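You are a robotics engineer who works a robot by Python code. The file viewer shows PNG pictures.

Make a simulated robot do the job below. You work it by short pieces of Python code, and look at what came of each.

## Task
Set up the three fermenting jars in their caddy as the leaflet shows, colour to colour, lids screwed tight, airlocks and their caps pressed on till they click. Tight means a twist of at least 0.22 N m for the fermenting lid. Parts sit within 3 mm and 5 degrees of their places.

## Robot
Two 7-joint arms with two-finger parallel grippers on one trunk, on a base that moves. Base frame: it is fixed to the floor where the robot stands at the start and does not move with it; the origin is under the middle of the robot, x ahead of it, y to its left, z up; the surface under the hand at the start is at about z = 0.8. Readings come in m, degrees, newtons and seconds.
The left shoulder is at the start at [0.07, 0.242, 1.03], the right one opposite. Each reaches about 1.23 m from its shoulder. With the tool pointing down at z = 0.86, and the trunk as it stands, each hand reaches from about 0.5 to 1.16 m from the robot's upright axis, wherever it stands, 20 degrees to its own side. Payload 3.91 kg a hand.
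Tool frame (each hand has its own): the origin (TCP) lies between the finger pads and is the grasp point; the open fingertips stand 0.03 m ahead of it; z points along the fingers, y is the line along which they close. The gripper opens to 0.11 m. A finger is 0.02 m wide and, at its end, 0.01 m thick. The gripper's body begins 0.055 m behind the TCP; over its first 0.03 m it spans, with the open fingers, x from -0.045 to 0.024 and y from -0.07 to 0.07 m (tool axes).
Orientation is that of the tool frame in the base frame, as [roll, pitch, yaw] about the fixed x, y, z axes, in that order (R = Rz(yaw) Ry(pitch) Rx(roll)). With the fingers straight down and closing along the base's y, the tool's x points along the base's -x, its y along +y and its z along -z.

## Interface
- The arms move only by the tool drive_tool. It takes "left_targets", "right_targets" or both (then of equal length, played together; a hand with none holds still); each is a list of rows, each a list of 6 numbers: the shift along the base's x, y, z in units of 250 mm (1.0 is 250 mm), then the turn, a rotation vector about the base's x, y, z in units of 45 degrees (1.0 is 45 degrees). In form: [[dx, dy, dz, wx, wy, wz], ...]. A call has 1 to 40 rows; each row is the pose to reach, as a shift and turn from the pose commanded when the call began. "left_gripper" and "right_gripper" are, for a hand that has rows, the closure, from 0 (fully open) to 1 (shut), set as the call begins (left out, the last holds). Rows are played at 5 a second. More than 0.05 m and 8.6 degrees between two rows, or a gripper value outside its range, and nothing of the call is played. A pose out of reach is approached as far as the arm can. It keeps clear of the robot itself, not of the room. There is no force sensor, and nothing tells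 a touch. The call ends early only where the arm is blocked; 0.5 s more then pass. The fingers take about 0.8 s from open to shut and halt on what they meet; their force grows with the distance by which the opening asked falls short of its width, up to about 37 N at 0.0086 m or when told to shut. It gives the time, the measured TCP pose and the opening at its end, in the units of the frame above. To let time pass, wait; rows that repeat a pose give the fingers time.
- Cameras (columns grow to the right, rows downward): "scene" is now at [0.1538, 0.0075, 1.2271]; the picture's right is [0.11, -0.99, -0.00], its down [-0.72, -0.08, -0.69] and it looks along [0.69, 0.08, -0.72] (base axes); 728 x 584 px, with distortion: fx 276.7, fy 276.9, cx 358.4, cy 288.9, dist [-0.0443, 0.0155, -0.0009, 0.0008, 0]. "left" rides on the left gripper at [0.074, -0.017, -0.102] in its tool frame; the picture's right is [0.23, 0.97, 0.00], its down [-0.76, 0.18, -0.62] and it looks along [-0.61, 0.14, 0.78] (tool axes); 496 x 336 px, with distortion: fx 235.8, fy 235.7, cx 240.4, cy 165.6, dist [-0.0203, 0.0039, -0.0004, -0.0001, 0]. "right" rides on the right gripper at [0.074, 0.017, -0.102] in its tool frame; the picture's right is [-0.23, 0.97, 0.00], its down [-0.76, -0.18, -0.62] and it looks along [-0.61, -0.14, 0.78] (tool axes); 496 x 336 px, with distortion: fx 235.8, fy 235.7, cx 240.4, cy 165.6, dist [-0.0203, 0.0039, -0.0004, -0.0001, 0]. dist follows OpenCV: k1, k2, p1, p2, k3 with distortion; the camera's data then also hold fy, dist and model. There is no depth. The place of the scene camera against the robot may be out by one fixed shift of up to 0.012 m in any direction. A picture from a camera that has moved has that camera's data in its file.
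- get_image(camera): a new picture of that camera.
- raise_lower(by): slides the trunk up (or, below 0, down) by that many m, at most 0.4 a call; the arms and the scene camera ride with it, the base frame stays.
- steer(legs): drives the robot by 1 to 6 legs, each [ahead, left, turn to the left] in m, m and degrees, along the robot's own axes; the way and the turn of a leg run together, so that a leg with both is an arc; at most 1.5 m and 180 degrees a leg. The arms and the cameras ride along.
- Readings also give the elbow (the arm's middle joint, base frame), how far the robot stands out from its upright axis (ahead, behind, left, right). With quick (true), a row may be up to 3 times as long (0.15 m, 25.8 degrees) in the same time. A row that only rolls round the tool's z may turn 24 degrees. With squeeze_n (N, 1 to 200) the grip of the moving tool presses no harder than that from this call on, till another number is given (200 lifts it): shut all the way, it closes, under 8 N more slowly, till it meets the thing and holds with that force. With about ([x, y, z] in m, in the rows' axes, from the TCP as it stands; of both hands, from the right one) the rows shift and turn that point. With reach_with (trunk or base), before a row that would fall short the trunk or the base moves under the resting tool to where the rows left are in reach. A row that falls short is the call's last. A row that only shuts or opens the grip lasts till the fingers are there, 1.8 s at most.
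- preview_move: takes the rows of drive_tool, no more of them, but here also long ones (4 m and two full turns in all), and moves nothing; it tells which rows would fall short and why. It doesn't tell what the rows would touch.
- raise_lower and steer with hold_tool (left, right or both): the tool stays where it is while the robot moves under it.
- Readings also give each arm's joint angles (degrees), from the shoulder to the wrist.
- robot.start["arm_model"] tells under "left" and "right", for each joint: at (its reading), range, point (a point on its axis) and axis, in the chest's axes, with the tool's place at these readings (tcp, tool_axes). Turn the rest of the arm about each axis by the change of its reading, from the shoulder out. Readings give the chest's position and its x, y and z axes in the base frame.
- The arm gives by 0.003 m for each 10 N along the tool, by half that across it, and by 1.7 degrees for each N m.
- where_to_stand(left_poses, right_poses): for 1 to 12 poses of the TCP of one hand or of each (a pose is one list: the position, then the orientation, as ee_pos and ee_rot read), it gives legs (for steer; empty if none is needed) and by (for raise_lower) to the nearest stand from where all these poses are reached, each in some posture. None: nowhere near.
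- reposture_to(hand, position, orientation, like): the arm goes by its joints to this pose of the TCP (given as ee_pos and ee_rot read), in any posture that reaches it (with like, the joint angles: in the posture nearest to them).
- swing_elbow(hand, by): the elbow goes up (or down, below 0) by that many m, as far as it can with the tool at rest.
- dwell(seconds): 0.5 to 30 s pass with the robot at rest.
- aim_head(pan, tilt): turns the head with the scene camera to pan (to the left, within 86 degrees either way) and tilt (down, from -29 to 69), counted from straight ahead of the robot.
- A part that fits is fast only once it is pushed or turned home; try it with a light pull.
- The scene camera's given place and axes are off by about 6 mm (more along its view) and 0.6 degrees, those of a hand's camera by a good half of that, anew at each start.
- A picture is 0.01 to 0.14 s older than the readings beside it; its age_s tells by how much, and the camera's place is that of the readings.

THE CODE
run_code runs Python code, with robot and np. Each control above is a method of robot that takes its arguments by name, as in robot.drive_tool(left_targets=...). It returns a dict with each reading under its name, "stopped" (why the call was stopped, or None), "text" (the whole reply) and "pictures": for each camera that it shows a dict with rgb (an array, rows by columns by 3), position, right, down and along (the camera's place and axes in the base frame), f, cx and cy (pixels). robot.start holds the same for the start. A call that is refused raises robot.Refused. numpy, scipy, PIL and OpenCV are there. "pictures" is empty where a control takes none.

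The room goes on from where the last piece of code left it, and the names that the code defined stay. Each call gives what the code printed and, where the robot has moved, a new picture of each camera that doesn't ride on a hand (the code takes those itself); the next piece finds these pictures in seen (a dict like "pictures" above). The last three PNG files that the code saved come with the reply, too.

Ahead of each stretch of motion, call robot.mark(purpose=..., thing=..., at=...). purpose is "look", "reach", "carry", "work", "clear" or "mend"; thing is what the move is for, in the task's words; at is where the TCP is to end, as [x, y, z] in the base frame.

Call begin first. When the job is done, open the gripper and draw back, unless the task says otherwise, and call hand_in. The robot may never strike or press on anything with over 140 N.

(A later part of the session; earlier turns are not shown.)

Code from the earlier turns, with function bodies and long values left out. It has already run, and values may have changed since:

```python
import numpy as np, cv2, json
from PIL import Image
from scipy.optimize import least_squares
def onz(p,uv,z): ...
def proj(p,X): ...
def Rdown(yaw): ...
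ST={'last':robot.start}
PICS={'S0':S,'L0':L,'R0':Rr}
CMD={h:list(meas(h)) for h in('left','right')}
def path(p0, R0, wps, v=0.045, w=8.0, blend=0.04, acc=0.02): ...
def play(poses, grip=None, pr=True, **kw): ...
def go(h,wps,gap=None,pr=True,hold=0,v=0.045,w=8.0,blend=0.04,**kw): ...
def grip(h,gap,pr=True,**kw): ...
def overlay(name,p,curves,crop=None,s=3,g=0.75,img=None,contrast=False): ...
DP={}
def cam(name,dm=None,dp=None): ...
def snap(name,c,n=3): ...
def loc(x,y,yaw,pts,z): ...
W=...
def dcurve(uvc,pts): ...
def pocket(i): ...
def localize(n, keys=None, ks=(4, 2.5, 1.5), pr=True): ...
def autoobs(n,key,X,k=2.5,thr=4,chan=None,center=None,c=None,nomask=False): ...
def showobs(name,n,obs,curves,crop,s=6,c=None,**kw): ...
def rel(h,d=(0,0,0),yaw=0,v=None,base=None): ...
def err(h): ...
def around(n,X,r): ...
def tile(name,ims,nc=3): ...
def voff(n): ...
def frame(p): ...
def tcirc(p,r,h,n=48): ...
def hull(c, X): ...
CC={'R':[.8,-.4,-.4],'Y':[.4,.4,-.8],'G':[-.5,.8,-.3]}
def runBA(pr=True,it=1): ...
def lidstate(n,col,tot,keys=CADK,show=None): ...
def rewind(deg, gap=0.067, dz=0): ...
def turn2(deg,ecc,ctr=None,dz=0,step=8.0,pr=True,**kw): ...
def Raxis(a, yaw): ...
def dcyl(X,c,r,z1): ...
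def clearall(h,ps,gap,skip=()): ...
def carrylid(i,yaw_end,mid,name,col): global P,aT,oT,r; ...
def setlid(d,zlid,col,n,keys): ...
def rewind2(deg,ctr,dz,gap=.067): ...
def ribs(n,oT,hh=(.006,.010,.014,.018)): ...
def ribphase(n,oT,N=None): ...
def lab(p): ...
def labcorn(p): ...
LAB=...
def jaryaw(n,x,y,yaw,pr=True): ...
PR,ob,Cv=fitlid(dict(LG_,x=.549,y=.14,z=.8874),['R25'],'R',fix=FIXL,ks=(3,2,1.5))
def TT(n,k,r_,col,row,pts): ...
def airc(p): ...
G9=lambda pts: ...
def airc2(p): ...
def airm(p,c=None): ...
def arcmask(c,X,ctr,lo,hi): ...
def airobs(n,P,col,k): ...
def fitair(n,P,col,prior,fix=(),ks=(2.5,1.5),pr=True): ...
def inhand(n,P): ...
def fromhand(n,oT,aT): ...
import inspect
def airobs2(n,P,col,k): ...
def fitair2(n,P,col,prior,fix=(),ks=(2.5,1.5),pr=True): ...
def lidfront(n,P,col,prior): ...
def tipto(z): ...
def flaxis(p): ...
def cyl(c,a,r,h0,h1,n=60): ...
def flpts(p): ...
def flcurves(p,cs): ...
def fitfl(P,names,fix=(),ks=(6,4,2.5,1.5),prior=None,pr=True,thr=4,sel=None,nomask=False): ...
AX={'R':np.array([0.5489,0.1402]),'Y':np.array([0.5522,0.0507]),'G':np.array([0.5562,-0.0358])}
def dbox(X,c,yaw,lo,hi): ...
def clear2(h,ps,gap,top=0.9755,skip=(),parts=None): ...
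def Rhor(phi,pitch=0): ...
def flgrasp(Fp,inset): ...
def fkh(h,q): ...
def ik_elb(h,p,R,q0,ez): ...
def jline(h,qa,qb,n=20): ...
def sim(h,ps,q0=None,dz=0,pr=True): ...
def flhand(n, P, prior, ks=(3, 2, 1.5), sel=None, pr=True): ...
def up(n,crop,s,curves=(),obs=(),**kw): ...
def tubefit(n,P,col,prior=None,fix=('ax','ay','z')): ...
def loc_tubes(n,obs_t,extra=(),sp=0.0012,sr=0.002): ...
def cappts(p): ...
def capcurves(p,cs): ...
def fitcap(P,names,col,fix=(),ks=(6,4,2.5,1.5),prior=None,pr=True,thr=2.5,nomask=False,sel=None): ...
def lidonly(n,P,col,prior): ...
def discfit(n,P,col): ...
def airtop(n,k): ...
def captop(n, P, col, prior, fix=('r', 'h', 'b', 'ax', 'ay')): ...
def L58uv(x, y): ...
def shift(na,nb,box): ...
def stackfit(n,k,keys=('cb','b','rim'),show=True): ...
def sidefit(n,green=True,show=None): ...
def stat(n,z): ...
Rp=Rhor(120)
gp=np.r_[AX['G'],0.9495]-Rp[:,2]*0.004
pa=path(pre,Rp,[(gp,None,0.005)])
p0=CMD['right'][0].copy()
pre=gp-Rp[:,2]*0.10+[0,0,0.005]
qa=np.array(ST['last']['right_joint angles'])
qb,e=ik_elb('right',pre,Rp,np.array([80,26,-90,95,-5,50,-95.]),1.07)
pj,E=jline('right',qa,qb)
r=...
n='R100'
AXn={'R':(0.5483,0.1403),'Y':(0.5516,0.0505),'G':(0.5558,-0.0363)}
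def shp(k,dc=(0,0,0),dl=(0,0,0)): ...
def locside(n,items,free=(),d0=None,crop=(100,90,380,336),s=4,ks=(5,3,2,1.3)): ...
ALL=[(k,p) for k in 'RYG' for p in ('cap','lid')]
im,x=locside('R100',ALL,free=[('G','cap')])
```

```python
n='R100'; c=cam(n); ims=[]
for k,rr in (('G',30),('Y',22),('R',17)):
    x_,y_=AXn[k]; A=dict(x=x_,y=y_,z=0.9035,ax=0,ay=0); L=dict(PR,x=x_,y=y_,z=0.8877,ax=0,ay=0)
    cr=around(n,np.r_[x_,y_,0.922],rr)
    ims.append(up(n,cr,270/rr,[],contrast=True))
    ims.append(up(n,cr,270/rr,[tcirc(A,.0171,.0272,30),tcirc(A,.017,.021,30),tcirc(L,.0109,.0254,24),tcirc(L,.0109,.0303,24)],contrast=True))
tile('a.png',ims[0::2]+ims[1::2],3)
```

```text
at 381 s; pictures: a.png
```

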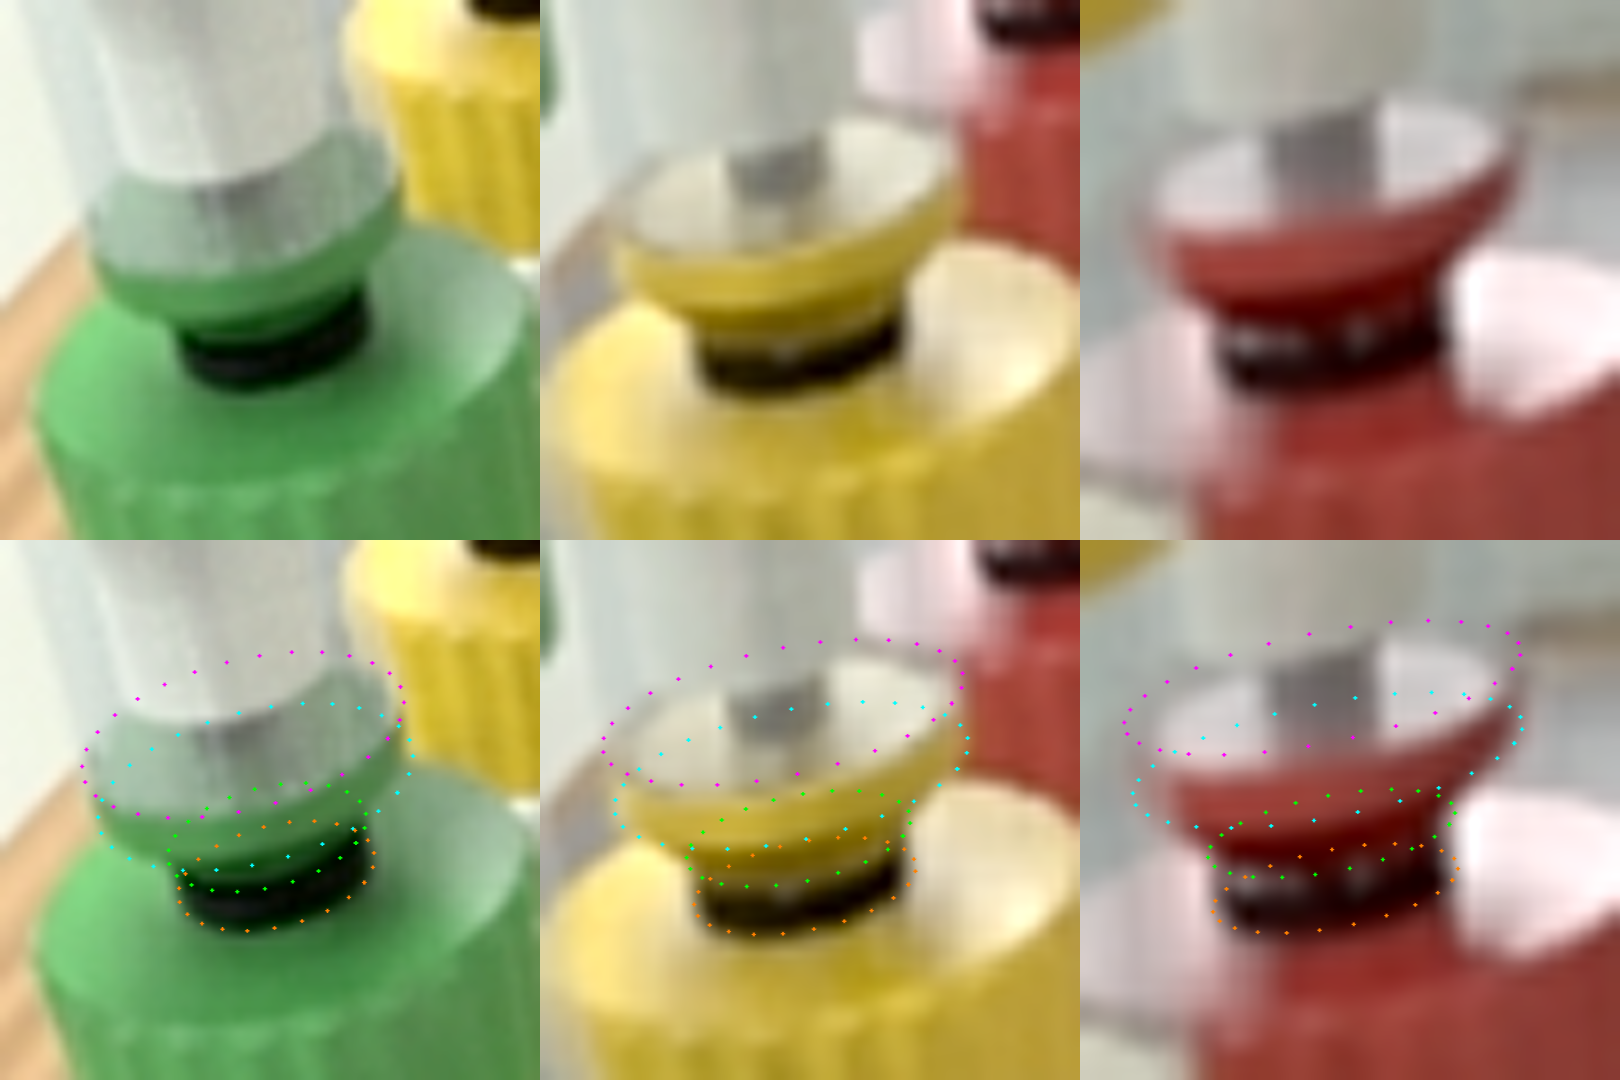

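```python
tg=gp+[-0.0005,-0.001,0.0012]
r=go('right',[(tg-Rp[:,2]*0.03,None,0.03),(tg,None,0.015)],gap=0.05)
n='R101'; snap(n,'right')
im,x=locside(n,[('R','cap'),('R','lid'),('Y','cap'),('Y','lid'),('G','cap')],free=[],d0=DP['R100']); Image.fromarray(im).save('a.png')
t,R=cam(n)['tool']; print('cup centre in tool',R.T@(np.r_[AXn['G'],0.9485]-t))
```

```text
right n 6 t 382.6 pos [ 0.5576 -0.0411  0.9504] err mm [ 0.3 -0.4 -0.3] deg [-0.16  0.13  0.2 ] gap 0.0502 
   q [79.4, 21.2, -96.9, 94.2, -1.5, 46.6, -103.9] elb [0.4769, -0.6715, 1.0514] out [0.813, 0.27, 0.841, 0.48]
NOTE ["right joints allow a turn about the tool's z of: [320.0, -110.0]"]
R101 dp [ 1.3  0.7 -2.4] [0.34 0.29 0.73] free [] [33, 28, 47, 15, 76] tool [ 0.5591 -0.0405  0.9486] voff [-0.0018 -0.0001  0.0021]
cup centre in tool [-0.0001 -0.0007  0.0054]
at 383 s; pictures: scene, a.png
```

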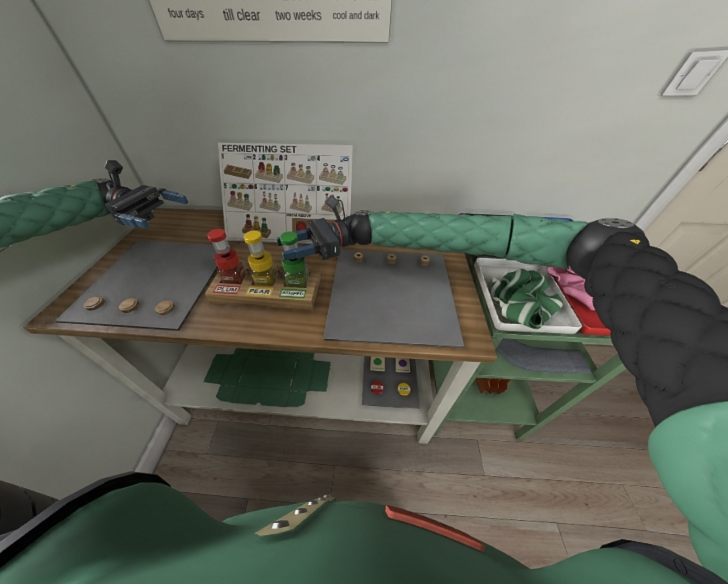

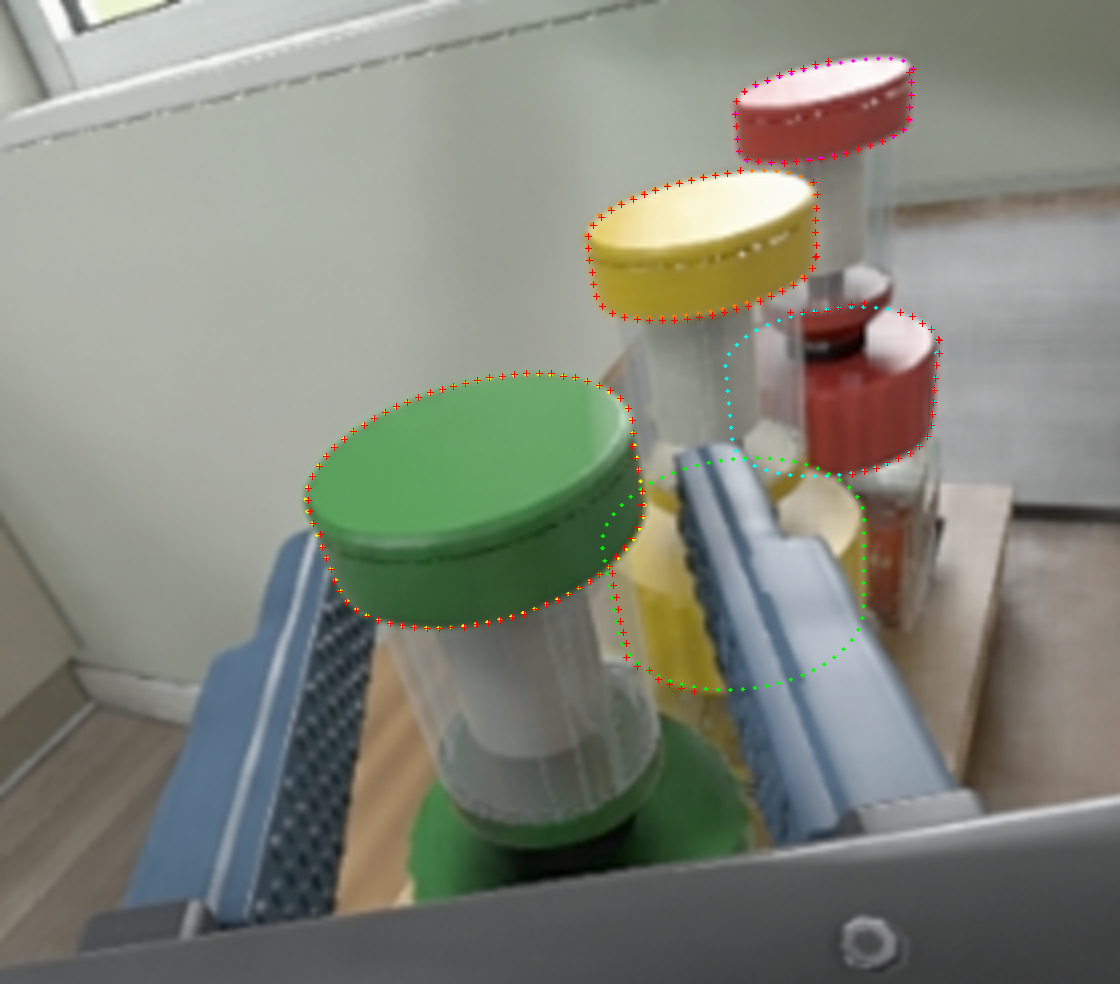

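```python
r=play({'right':[rel('right',-0.0005*Rp[:,1])]},{'right':1.0},squeeze_n=7)
assert 0.031<r['right_finger_gap']<0.036
r=play({'right':[tuple(CMD['right'])]},{'right':1.0},squeeze_n=200)
snap('R102','right'); snap('L68','left')
base=CMD['right'][0].copy()
r=go('right',[(base+[0,0,-0.0048],None,0.002)],hold=1)
snap('R103','right'); snap('L69','left')
def cmp(a,b_):
    print(a,b_,'cap',shift(a,b_,(285,172,300,200)),'disc',shift(a,b_,(222,121,250,130)),'lid left',shift(a,b_,(268,116,280,132)),'lid right',shift(a,b_,(192,132,210,156)),'yellow cap',shift(a,b_,(176,256,232,292)))
cmp('R102','R103')
tile('a.png',[up(n,(170,105,320,300),4.5) for n in ('R102','R103')],2)
```

```text
right n 1 t 384.1 pos [ 0.5587 -0.0406  0.9506] err mm [ 1.8  0.3 -0.1] deg [0.01 0.1  0.1 ] gap 0.0327 
   q [79.2, 21.3, -96.7, 94.2, -1.6, 46.6, -104.0] elb [0.4759, -0.6716, 1.0518] out [0.814, 0.27, 0.841, 0.48]
NOTE ["right joints allow a turn about the tool's z of: [320.0, -110.0]"]
right n 1 t 384.7 pos [ 0.5585 -0.0403  0.9501] err mm [ 1.6  0.6 -0.6] deg [-0.03  0.09  0.  ] gap 0.0322 
   q [79.2, 21.3, -96.7, 94.2, -1.7, 46.6, -104.0] elb [0.4744, -0.6716, 1.0533] out [0.813, 0.27, 0.841, 0.48]
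NOTE ["right joints allow a turn about the tool's z of: [320.0, -110.0]"]
right n 4 t 385.7 pos [ 0.5571 -0.0422  0.9498] err mm [ 0.2 -1.3  3.9] deg [0.  0.  0.1] gap 0.0322 
   q [79.2, 21.2, -97.2, 93.9, -1.2, 46.7, -104.7] elb [0.4766, -0.6693, 1.0514] out [0.814, 0.27, 0.841, 0.48]
NOTE ["right joints allow a turn about the tool's z of: [320.0, -110.0]"]
R102 R103 cap [-0.05  0.05] disc [0.33 0.16] lid left [-0.05  0.01] lid right [0.05 0.03] yellow cap [0.15 1.46]
at 386 s; pictures: scene, a.png
```

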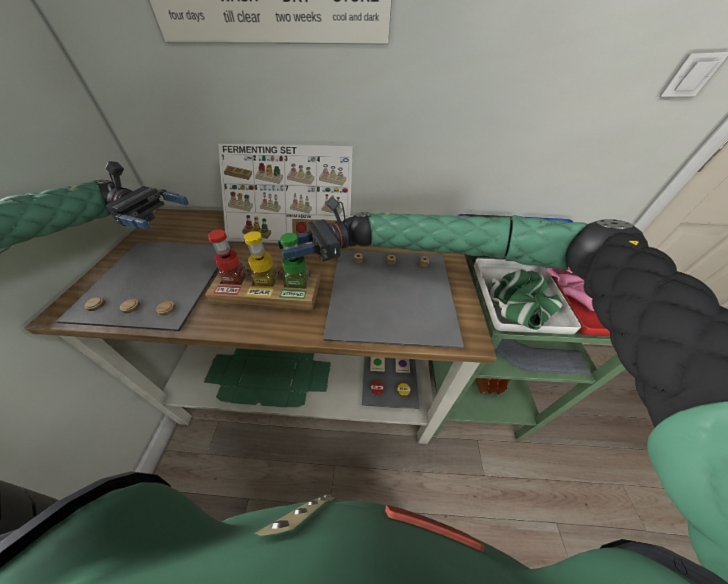

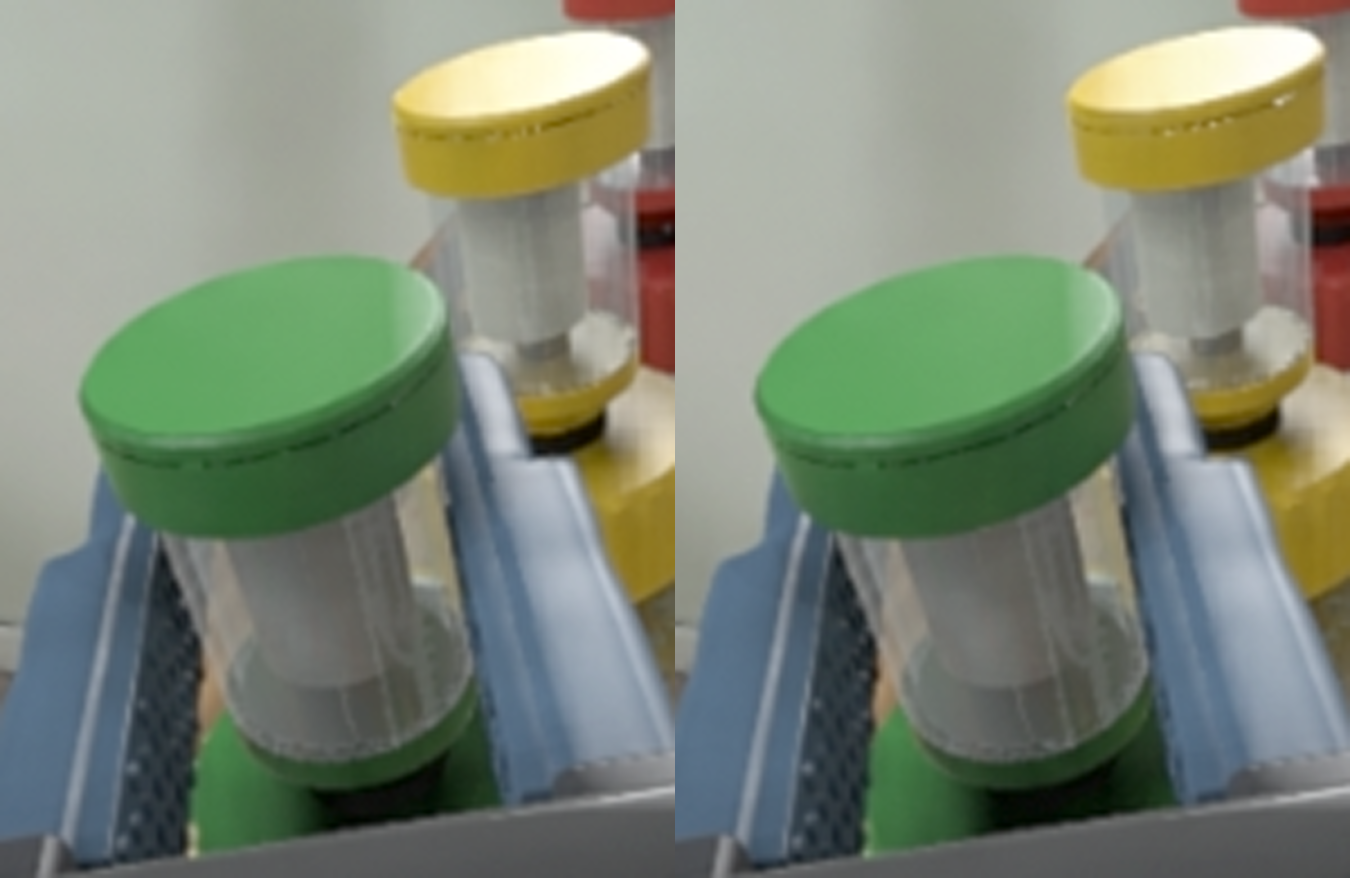

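```python
r=go('right',[(base+[0,0,-0.001],None,0.003),(base+[0,0,0.0025],None,0.0015)],blend=0.001)
snap('R104','right'); snap('L70','left')
cmp('R103','R104')
for a,b_ in (('L68','L69'),('L69','L70')):
    print(a,b_,'cap',shift(a,b_,(286,283,302,296)),' green disc',shift(a,b_,(291,255,304,266)),'lid',shift(a,b_,(298,238,308,256)),'yellow cap',shift(a,b_,(264,256,294,278)))
tile('a.png',[up(n,(170,105,320,300),3.4) for n in ('R103','R104')]+[up(n,(270,215,320,305),7) for n in ('L69','L70')],4)
```

```text
right n 4 t 386.8 pos [ 0.5578 -0.0416  0.9515] err mm [ 0.9 -0.7 -1.7] deg [-0.14  0.14  0.2 ] gap 0.0322 
   q [79.4, 21.3, -97.1, 94.3, -1.3, 46.5, -104.2] elb [0.4741, -0.672, 1.0546] out [0.813, 0.27, 0.841, 0.481]
NOTE ["right joints allow a turn about the tool's z of: [320.0, -110.0]"]
R103 R104 cap [ 0.01 -0.02] disc [-0.22 -0.28] lid left [-0.04  0.11] lid right [ 0.05 -0.37] yellow cap [-0.54 -3.64]
L68 L69 cap [-0.01 -0.52]  green disc [ 0.39 -0.09] lid [0.27 0.14] yellow cap [-0.17  0.18]
L69 L70 cap [-0.58  1.49]  green disc [-0.33  1.25] lid [-0.78  1.34] yellow cap [-0.16 -0.46]
at 387 s; pictures: scene
```

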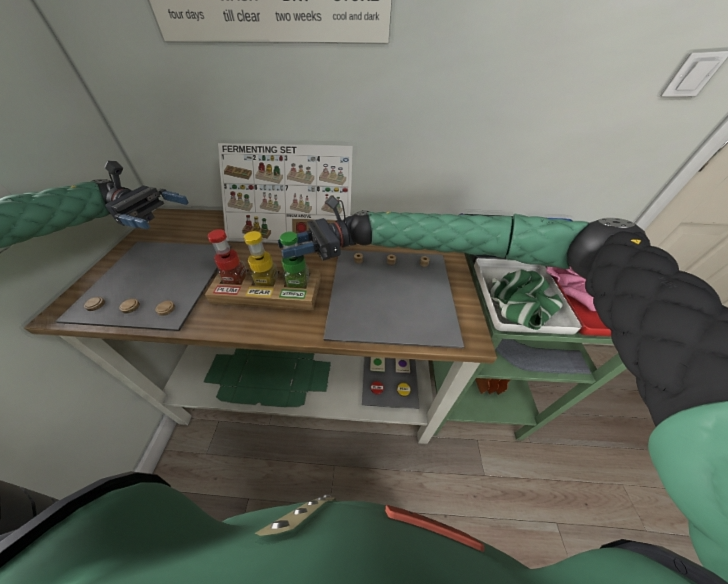

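```python
tile('a.png',[up(n,(272,215,318,305),8) for n in ('L68','L69','L70','L67')],4)
tile('b.png',[up(n,(170,105,320,300),4.2) for n in ('R103','R104')],2)
```

```text
at 387 s; pictures: a.png, b.png
```

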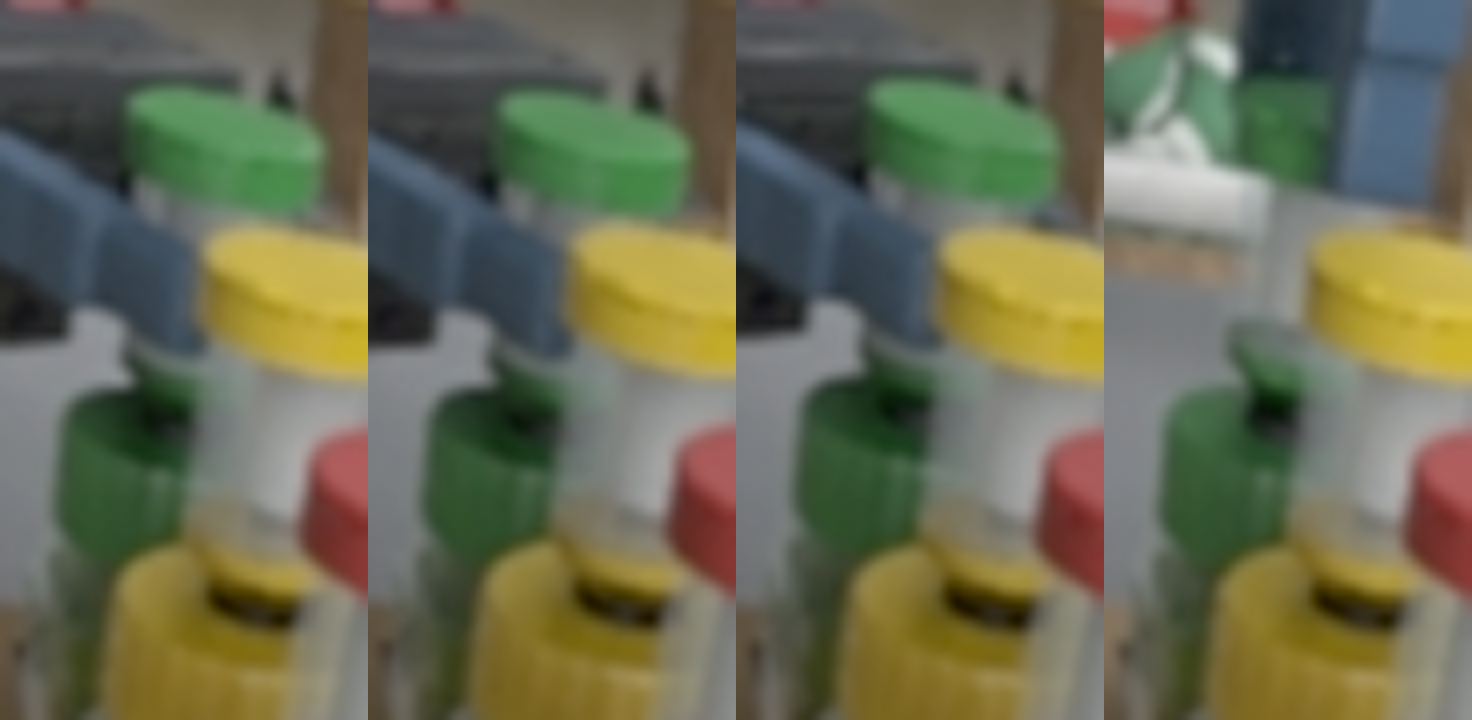

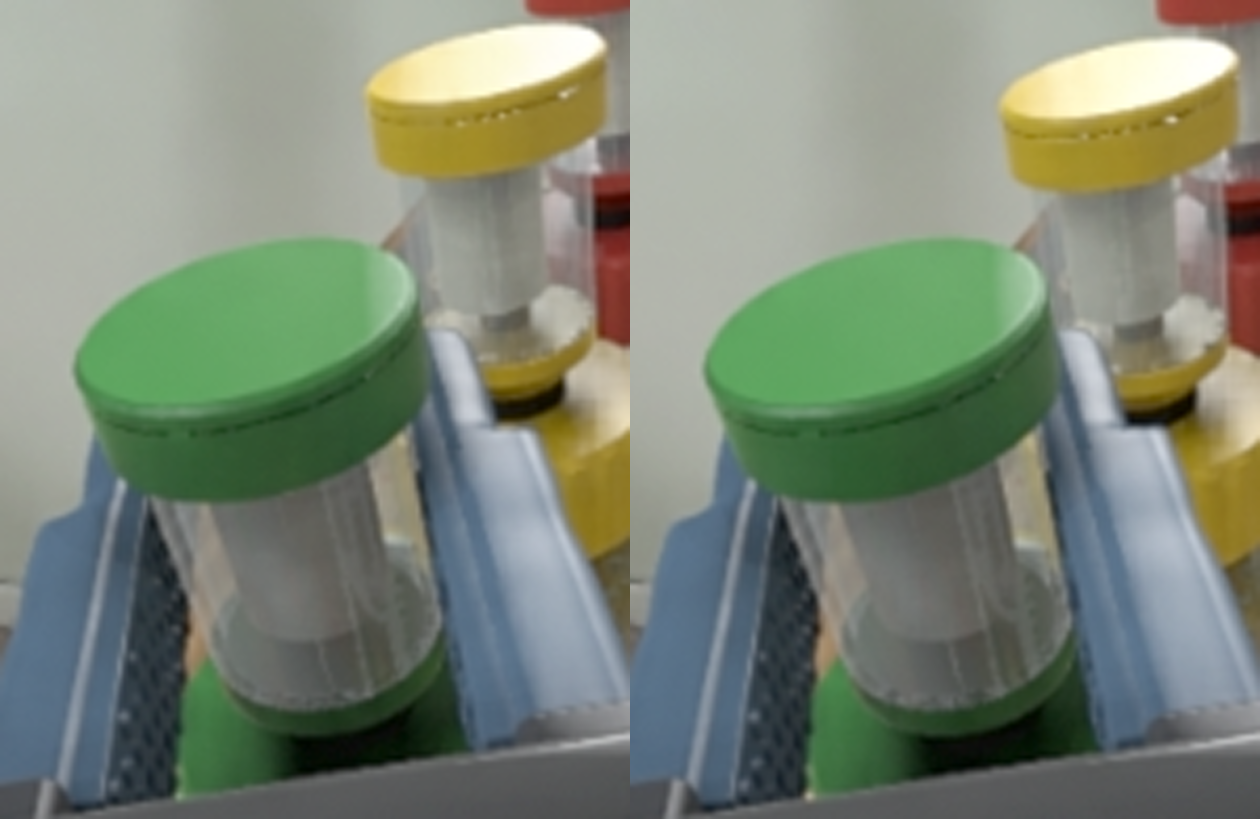

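```python
for n in ('R101','R102','R103','R104'):
    im,x=locside(n,[('R','cap'),('Y','cap'),('G','cap')],free=[('G','cap')],d0=DP['R100'])
r=go('right',[(base+[0,0,-0.0011],None,0.002)]); snap('R105','right')
print('yellow cap vs pressed',shift('R103','R105',(176,256,232,292)))
robot.mark(purpose='clear',thing='green airlock',at=list(pre))
grip('right',0.056,pr=False)
r=go('right',[(CMD['right'][0]-Rp[:,2]*0.05,None,0.025),(pre,None)],blend=0.01)
n='R106'; snap(n,'right',5); snap('L71','left',5)
im,x=locside(n,ALL,free=[('G','cap')],d0=DP['R100']); Image.fromarray(im).save('b.png')
ims=[]
for k,rr in (('G',30),('Y',22),('R',17)):
    x_,y_=AXn[k]; A=dict(x=x_,y=y_,z=0.9035,ax=0,ay=0); L=dict(PR,x=x_,y=y_,z=0.8877,ax=0,ay=0)
    for m in ('R100',n): ims.append(up(m,around(m,np.r_[x_,y_,0.922],rr),270/rr,[tcirc(A,.0171,.0272,30),tcirc(L,.0109,.0254,24)],contrast=True))
tile('a.png',ims[0::2]+ims[1::2],3)
```

```text
R101 dp [ 1.   0.5 -1.3] [-0.15  0.13  0.56] free [-0.62  0.22  0.96] [37, 47, 76] tool [ 0.5588 -0.0408  0.9497] voff [-0.0015  0.0001  0.001 ]
R102 dp [ 0.4 -0.3 -0.8] [-0.06  0.16  0.66] free [-0.41  0.41  0.88] [32, 46, 78] tool [ 0.5584 -0.041   0.9493] voff [-0.0016  0.0001  0.0014]
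R103 dp [ 1.1  0.4 -1. ] [-0.    0.18  0.65] free [-0.14  0.09 -0.16] [34, 46, 78] tool [ 0.5587 -0.0413  0.9483] voff [-0.0018  0.0004 -0.0024]
R104 dp [ 0.8  0.3 -1.2] [-0.06  0.1   0.51] free [-0.71  0.06  2.41] [33, 47, 78] tool [ 0.5582 -0.0415  0.9509] voff [-0.0013  0.0006  0.0023]
right n 2 t 387.5 pos [ 0.5574 -0.0414  0.9487] err mm [ 0.5 -0.5 -0.9] deg [-0.16  0.12  0.1 ] gap 0.0322 
   q [79.2, 21.2, -97.1, 94.1, -1.4, 46.6, -104.3] elb [0.4765, -0.6707, 1.0538] out [0.814, 0.27, 0.841, 0.48]
NOTE ["right joints allow a turn about the tool's z of: [320.0, -110.0]"]
yellow cap vs pressed [0.49 0.11]
NOTE ["right joints allow a turn about the tool's z of: [320.0, -110.0]"]
right n 5 t 389.6 pos [ 0.6069 -0.1264  0.9541] err mm [-0.9 -0.1 -0.4] deg [-0.14  0.14  0.1 ] gap 0.0559 
   q [80.2, 27.1, -97.1, 91.4, -1.4, 55.2, -104.0] elb [0.4592, -0.7243, 1.0658] out [0.866, 0.27, 0.841, 0.538]
NOTE ["right joints allow a turn about the tool's z of: [310.0, -110.0]"]
R106 dp [ 2.3  1.8 -1.6] [0.06 0.06 0.61] free [-2.42  3.02 -1.07] [29, 20, 34, 22, 43, 44] tool [ 0.6095 -0.1247  0.9523] voff [-0.0017 -0.0016  0.0022]
at 390 s; pictures: scene, b.png, a.png
```

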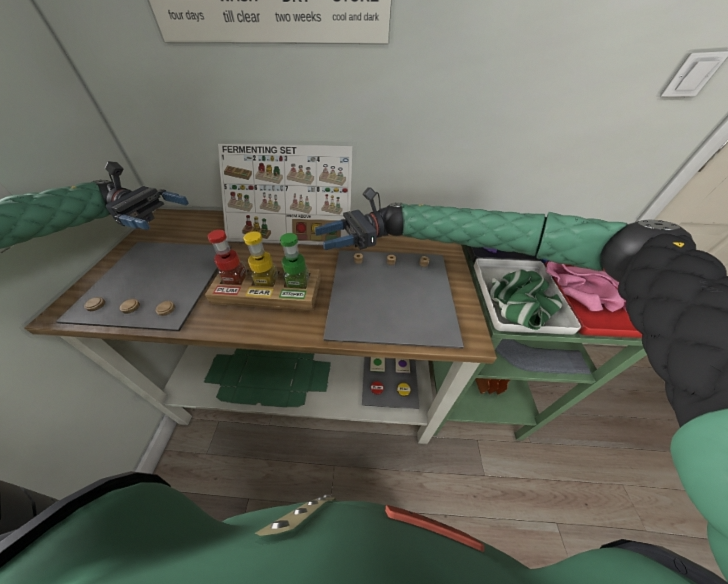

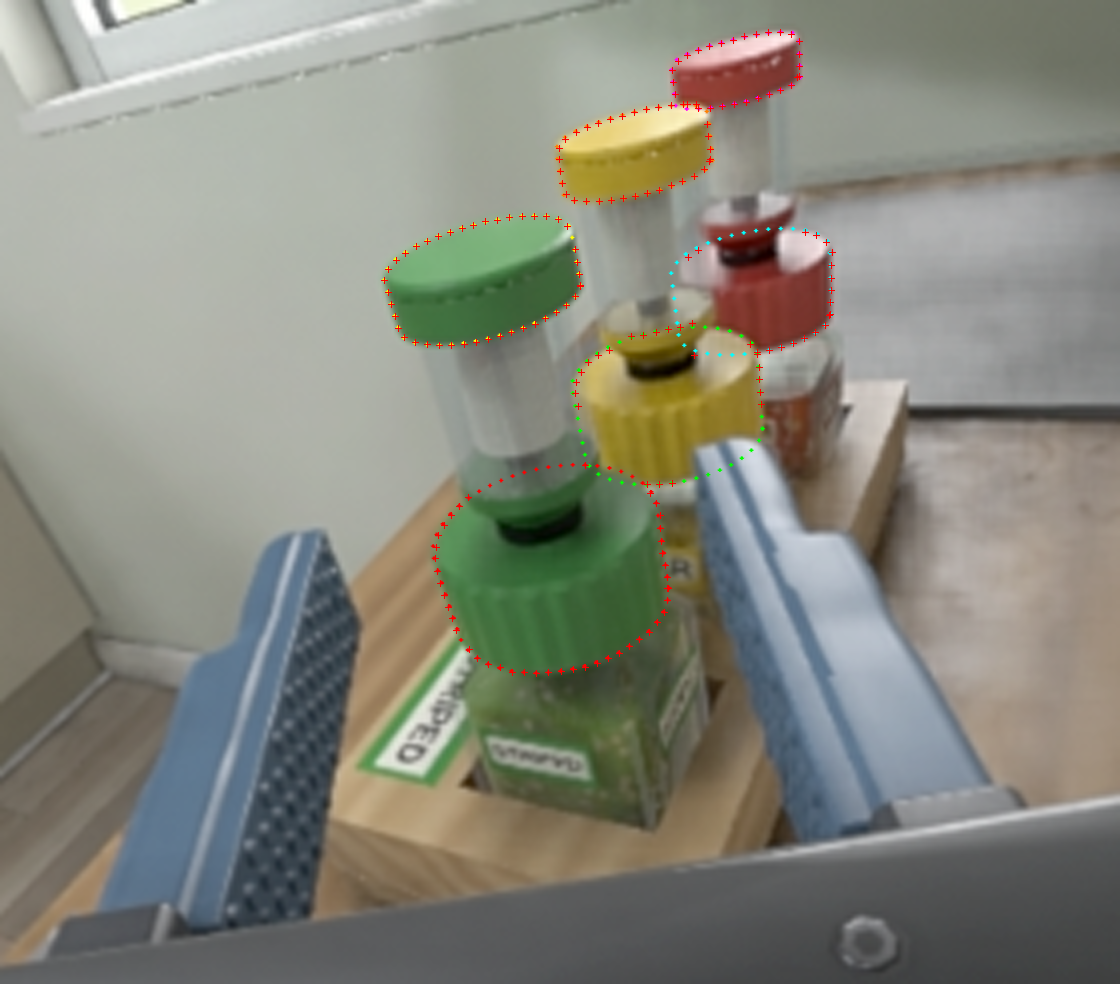

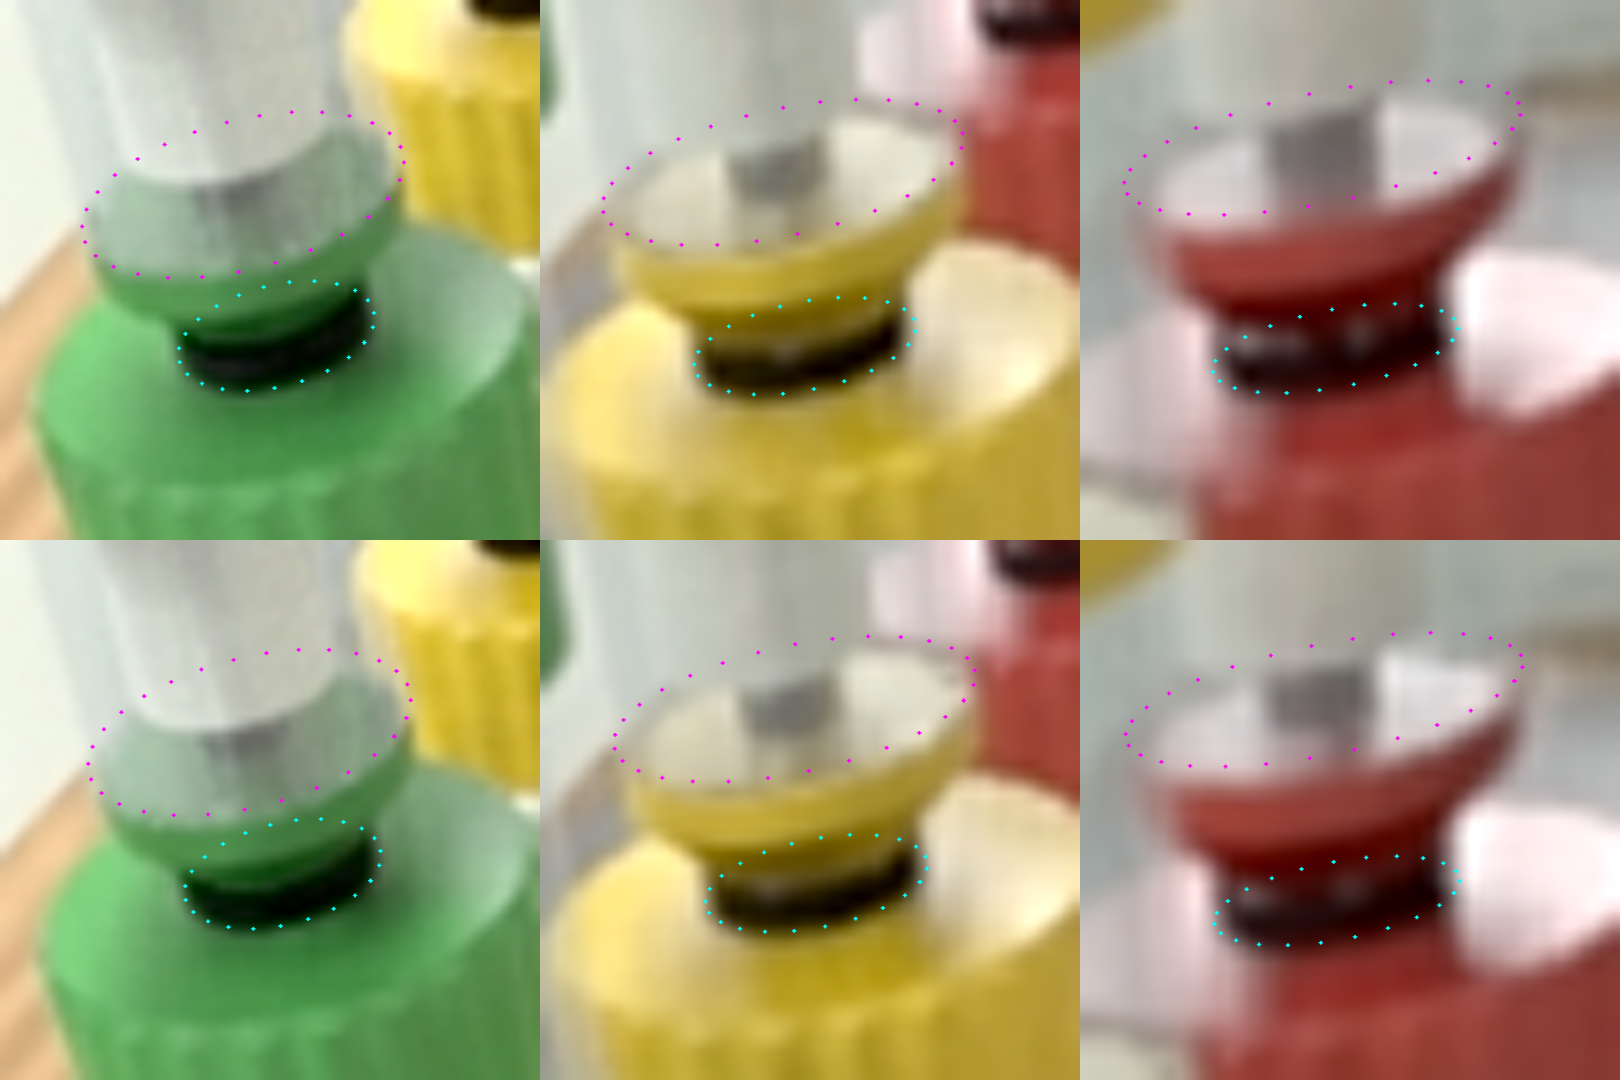

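```python
n='L71'; im,x=locside(n,[('R','cap'),('R','lid'),('Y','cap'),('Y','lid'),('G','cap')],d0=DP['L64'],crop=(225,130,330,310),s=5)
ims=[]
for k in 'RYG':
    F0=dict(x=AXn[k][0],y=AXn[k][1],z=0.9505,ax=0,ay=0,r=0.0105,L=0.0297)
    for n,rr in (('R106',{'G':34,'Y':26,'R':20}[k]),('L71',{'G':20,'Y':24,'R':30}[k])):
        c=cam(n); cv=[hull(c,np.vstack(flpts(F0))),airm(dict(x=AXn[k][0],y=AXn[k][1],z=0.9025,ax=0,ay=0))['cb']]
        ims.append(up(n,around(n,np.r_[AXn[k],0.948],rr),240/rr,cv,contrast=True))
tile('a.png',ims[0::2]+ims[1::2],3)
for k,i in zip('RYG',range(3)): print(k,'lid - pocket mm',np.round((np.array(AXn[k])-pocket(i))*1e3,1))
```

```text
L71 dp [-2.9  0.3 -1.9] [-0.17  0.23  0.77] free [] [31, 36, 30, 19, 29] tool [0.5885 0.3026 1.0076] voff [ 0.0037 -0.0002  0.0016]
R lid - pocket mm [-0.7  0.6]
Y lid - pocket mm [-1.  -1.1]
G lid - pocket mm [-0.5  0.1]
at 390 s; pictures: a.png
```

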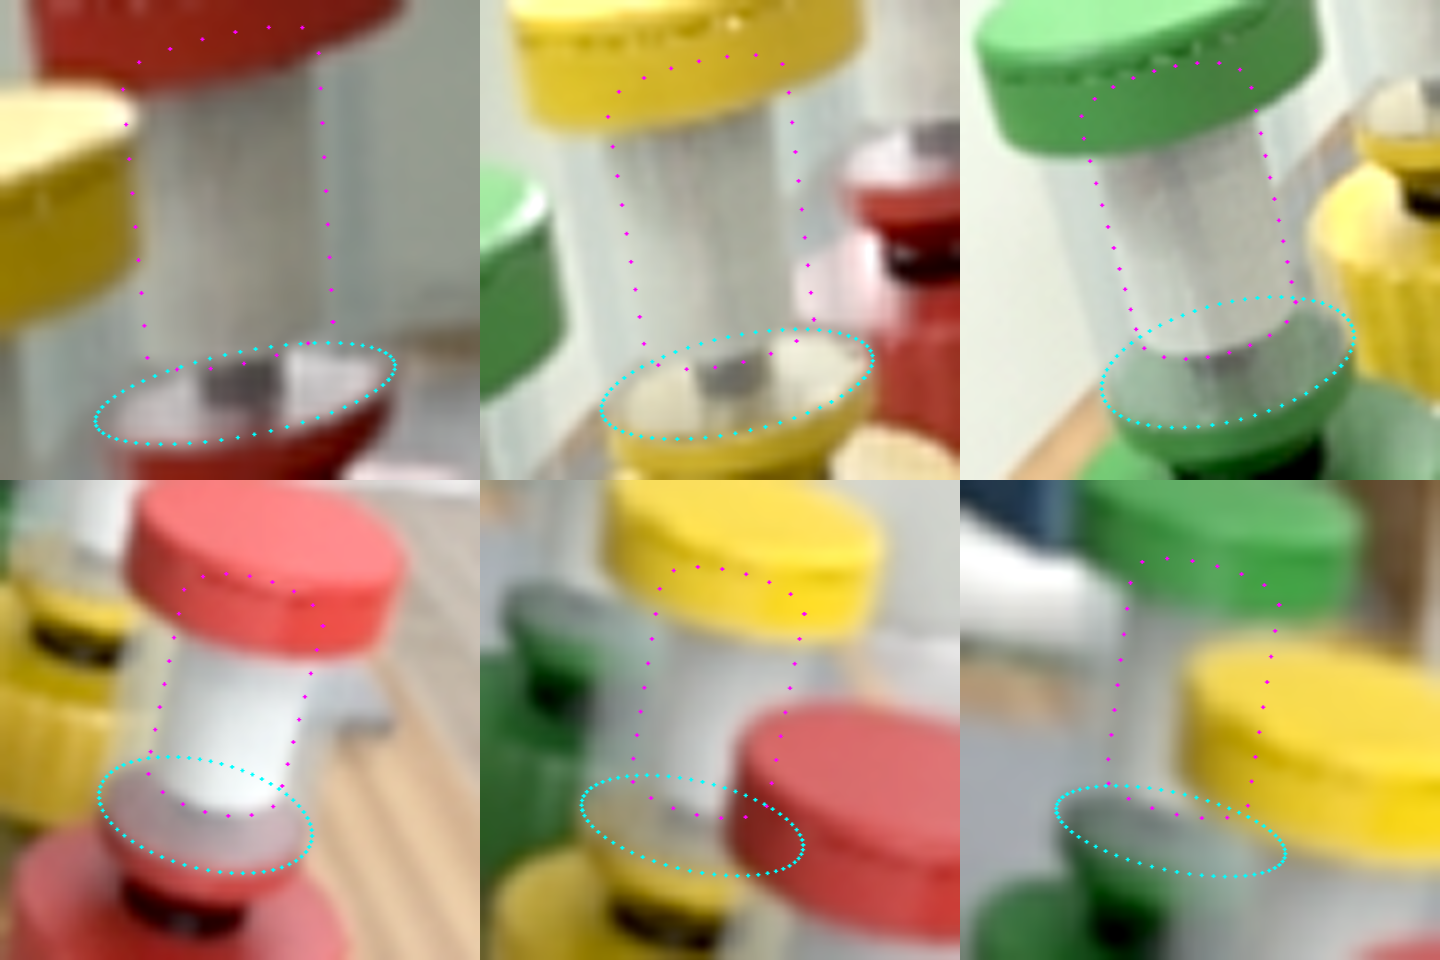

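```python
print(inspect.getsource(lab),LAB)
localize('L71',['cF','cL','cN','l0F','l0N','l0L','l0R','nL','nF','p0L']); localize('R106',['cF','cR','cL','mR','mF','l2N','l2R','l2F','p2R'])
ims=[]
def facing(n,k):
    c=cam(n); best=None
    for yw in (0,90,180,270):
        P=dict(LAB,x=AXn[k][0],y=AXn[k][1],yaw=W['cyaw']+yw); m=np.vstack(list(lab(P).values())).mean(0); nrm=m[:2]-AXn[k]; v=c['position'][:2]-m[:2]; s=nrm@v/np.linalg.norm(nrm)/np.linalg.norm(v)
        if best is None or s>best[0]: best=(s,W['cyaw']+yw)
    return best[1]
for n,k in (('R106','G'),('L71','R'),('R84','Y'),('R99','Y'),('R99','G'),('R84','R')):
    try:
        P,ob=jaryaw(n,AXn[k][0],AXn[k][1],facing(n,k)); m=np.vstack(list(lab(P).values())).mean(0)
        im=showobs(None,n,ob,list(lab(P).values()),around(n,m,40),5); ims.append(im if n in('R84','R99') else np.ascontiguousarray(im[::-1,::-1]))
    except Exception as e: print(n,k,e)
tile('a.png',ims,3)
```

```text
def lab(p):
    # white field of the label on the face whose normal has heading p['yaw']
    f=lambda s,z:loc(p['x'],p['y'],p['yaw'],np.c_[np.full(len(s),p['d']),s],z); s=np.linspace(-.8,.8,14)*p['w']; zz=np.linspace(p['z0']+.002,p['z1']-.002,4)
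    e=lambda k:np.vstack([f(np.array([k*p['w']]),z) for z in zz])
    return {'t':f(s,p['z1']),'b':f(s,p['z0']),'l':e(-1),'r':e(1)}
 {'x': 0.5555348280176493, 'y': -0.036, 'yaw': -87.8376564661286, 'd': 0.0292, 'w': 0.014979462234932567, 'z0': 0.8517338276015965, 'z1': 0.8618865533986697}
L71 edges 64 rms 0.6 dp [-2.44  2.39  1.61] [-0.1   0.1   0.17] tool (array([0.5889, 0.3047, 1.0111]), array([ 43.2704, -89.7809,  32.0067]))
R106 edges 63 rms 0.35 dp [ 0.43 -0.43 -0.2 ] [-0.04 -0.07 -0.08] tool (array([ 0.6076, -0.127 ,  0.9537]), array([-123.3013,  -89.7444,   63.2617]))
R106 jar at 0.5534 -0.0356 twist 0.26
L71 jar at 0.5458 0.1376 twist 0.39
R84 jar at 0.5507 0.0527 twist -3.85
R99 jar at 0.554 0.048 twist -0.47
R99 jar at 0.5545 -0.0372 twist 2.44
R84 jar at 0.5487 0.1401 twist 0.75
at 390 s; pictures: a.png
```

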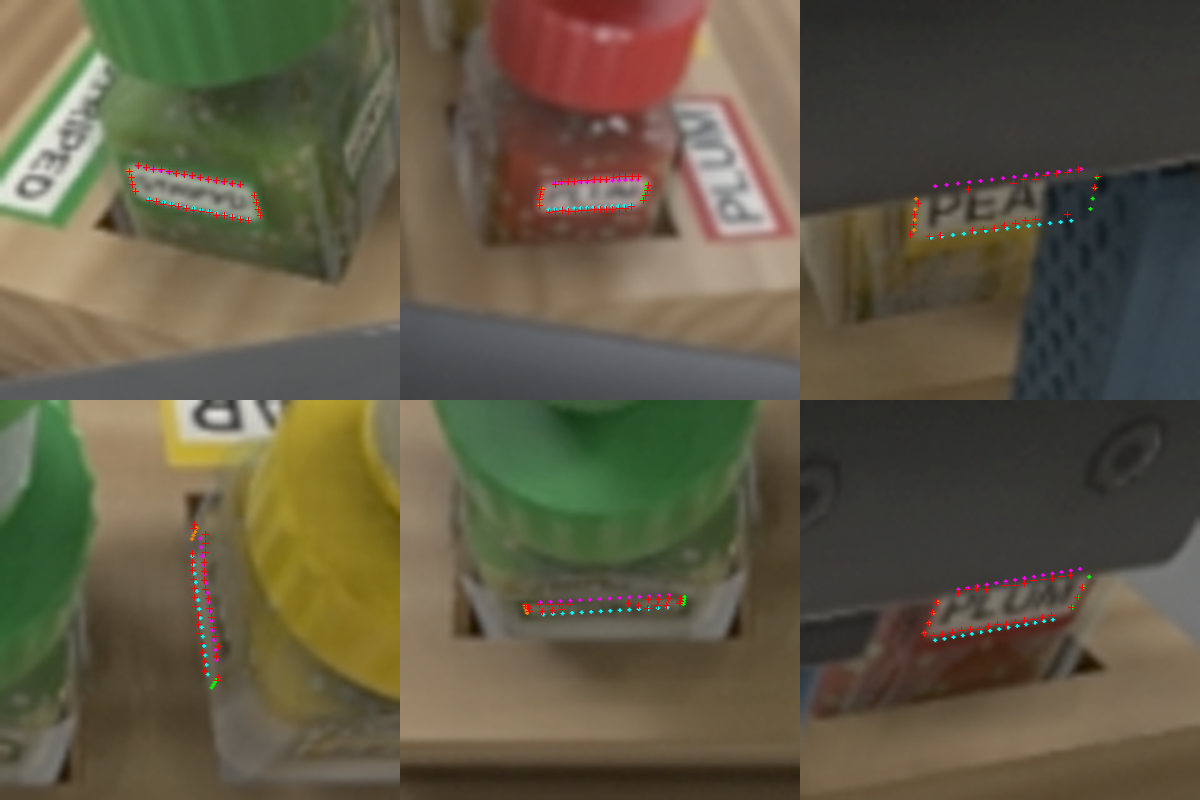

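```python
ims=[]
for n in ('R84','R87','R83'):
    c=cam(n); row=[]
    yw=facing(n,'Y') if n!='R87' else W['cyaw']
    for tw in (0,):
        P=dict(LAB,x=AXn['Y'][0],y=AXn['Y'][1],yaw=yw+tw); m=np.vstack(list(lab(P).values())).mean(0)
        sq=[loc(P['x'],P['y'],P['yaw']+90*j,np.c_[np.full(12,0.029),np.linspace(-.024,.024,12)],0.8394) for j in range(4)]
        ims.append(overlay(None,c,[lab(P)['b'],lab(P)['t']]+sq,around(n,np.r_[m[:2],0.85],42),6,contrast=True))
tile('a.png',ims,3)
n='R84'; P=dict(LAB,x=AXn['Y'][0],y=AXn['Y'][1],yaw=W['cyaw']); X=lab(P)['b']
o=autoobs(n,'b',X,2.5,3,[.0,.45,.9],center=np.vstack(list(lab(P).values())).mean(0),nomask=True)[2]
Q=onz(cam(n),o,P['z0']); Q=Q[Q[:,1]<0.052]; print(np.round(Q,4)); print('twist',np.degrees(np.arctan(-np.polyfit(Q[:,1],Q[:,0],1)[0]))-W['cyaw'])
```

```text
[[0.5794 0.04   0.8517]
 [0.5794 0.0419 0.8517]
 [0.5789 0.0438 0.8517]
 [0.5793 0.0456 0.8517]
 [0.5795 0.0474 0.8517]
 [0.5796 0.0492 0.8517]
 [0.5796 0.051  0.8517]]
twist -4.59423962706188
at 390 s; pictures: a.png
```

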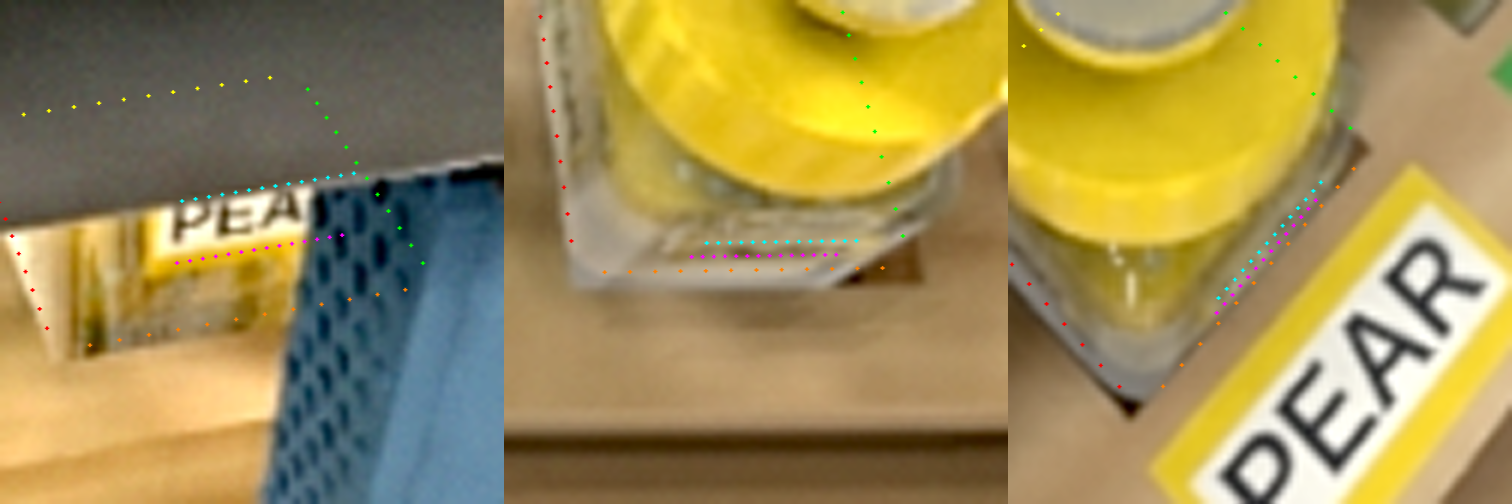

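```python
def topview(n,k,z,half=0.042,px=560):
    s=np.linspace(-half,half,px); U,V=np.meshgrid(s,s); a=np.radians(W['cyaw'])
    lx,ly=-V,-U   # up = +x local, right = -y local
    X=np.c_[(AXn[k][0]+lx*np.cos(a)-ly*np.sin(a)).ravel(),(AXn[k][1]+lx*np.sin(a)+ly*np.cos(a)).ravel(),np.full(px*px,z)]
    uv=proj(cam(n),X).astype(np.float32).reshape(px,px,2); im=cv2.remap(PICS[n]['rgb'],uv[...,0],uv[...,1],cv2.INTER_CUBIC).astype(float)
    lo,hi=np.percentile(im,[1,99]); im=np.ascontiguousarray(np.clip((im-lo)/(hi-lo),0,1)*255).astype(np.uint8)
    for v in (-0.034,-0.022,0.022,0.034):
        q=int((v+half)/(2*half)*(px-1))
        im[q,::6]=(255,0,255); im[::6,q]=(255,0,255)
    cv2.putText(im,n,(4,20),0,0.7,(255,0,255),2); return im
tile('a.png',[topview(n,'Y',0.857) for n in ('R76','R83','R84','R87','R95','R99')],3)
for n in ('R74','R76','R48','R68'):
    jaryaw(n,AXn['Y'][0],AXn['Y'][1],facing(n,'Y'))
```

```text
R74 jar at 0.5541 0.0485 twist 0.68
R76 jar at 0.5537 0.0487 twist 1.13
R48 jar at 0.5537 0.0506 twist 0.63
R68 jar at 0.5505 0.0481 twist -0.41
at 390 s; pictures: a.png
```

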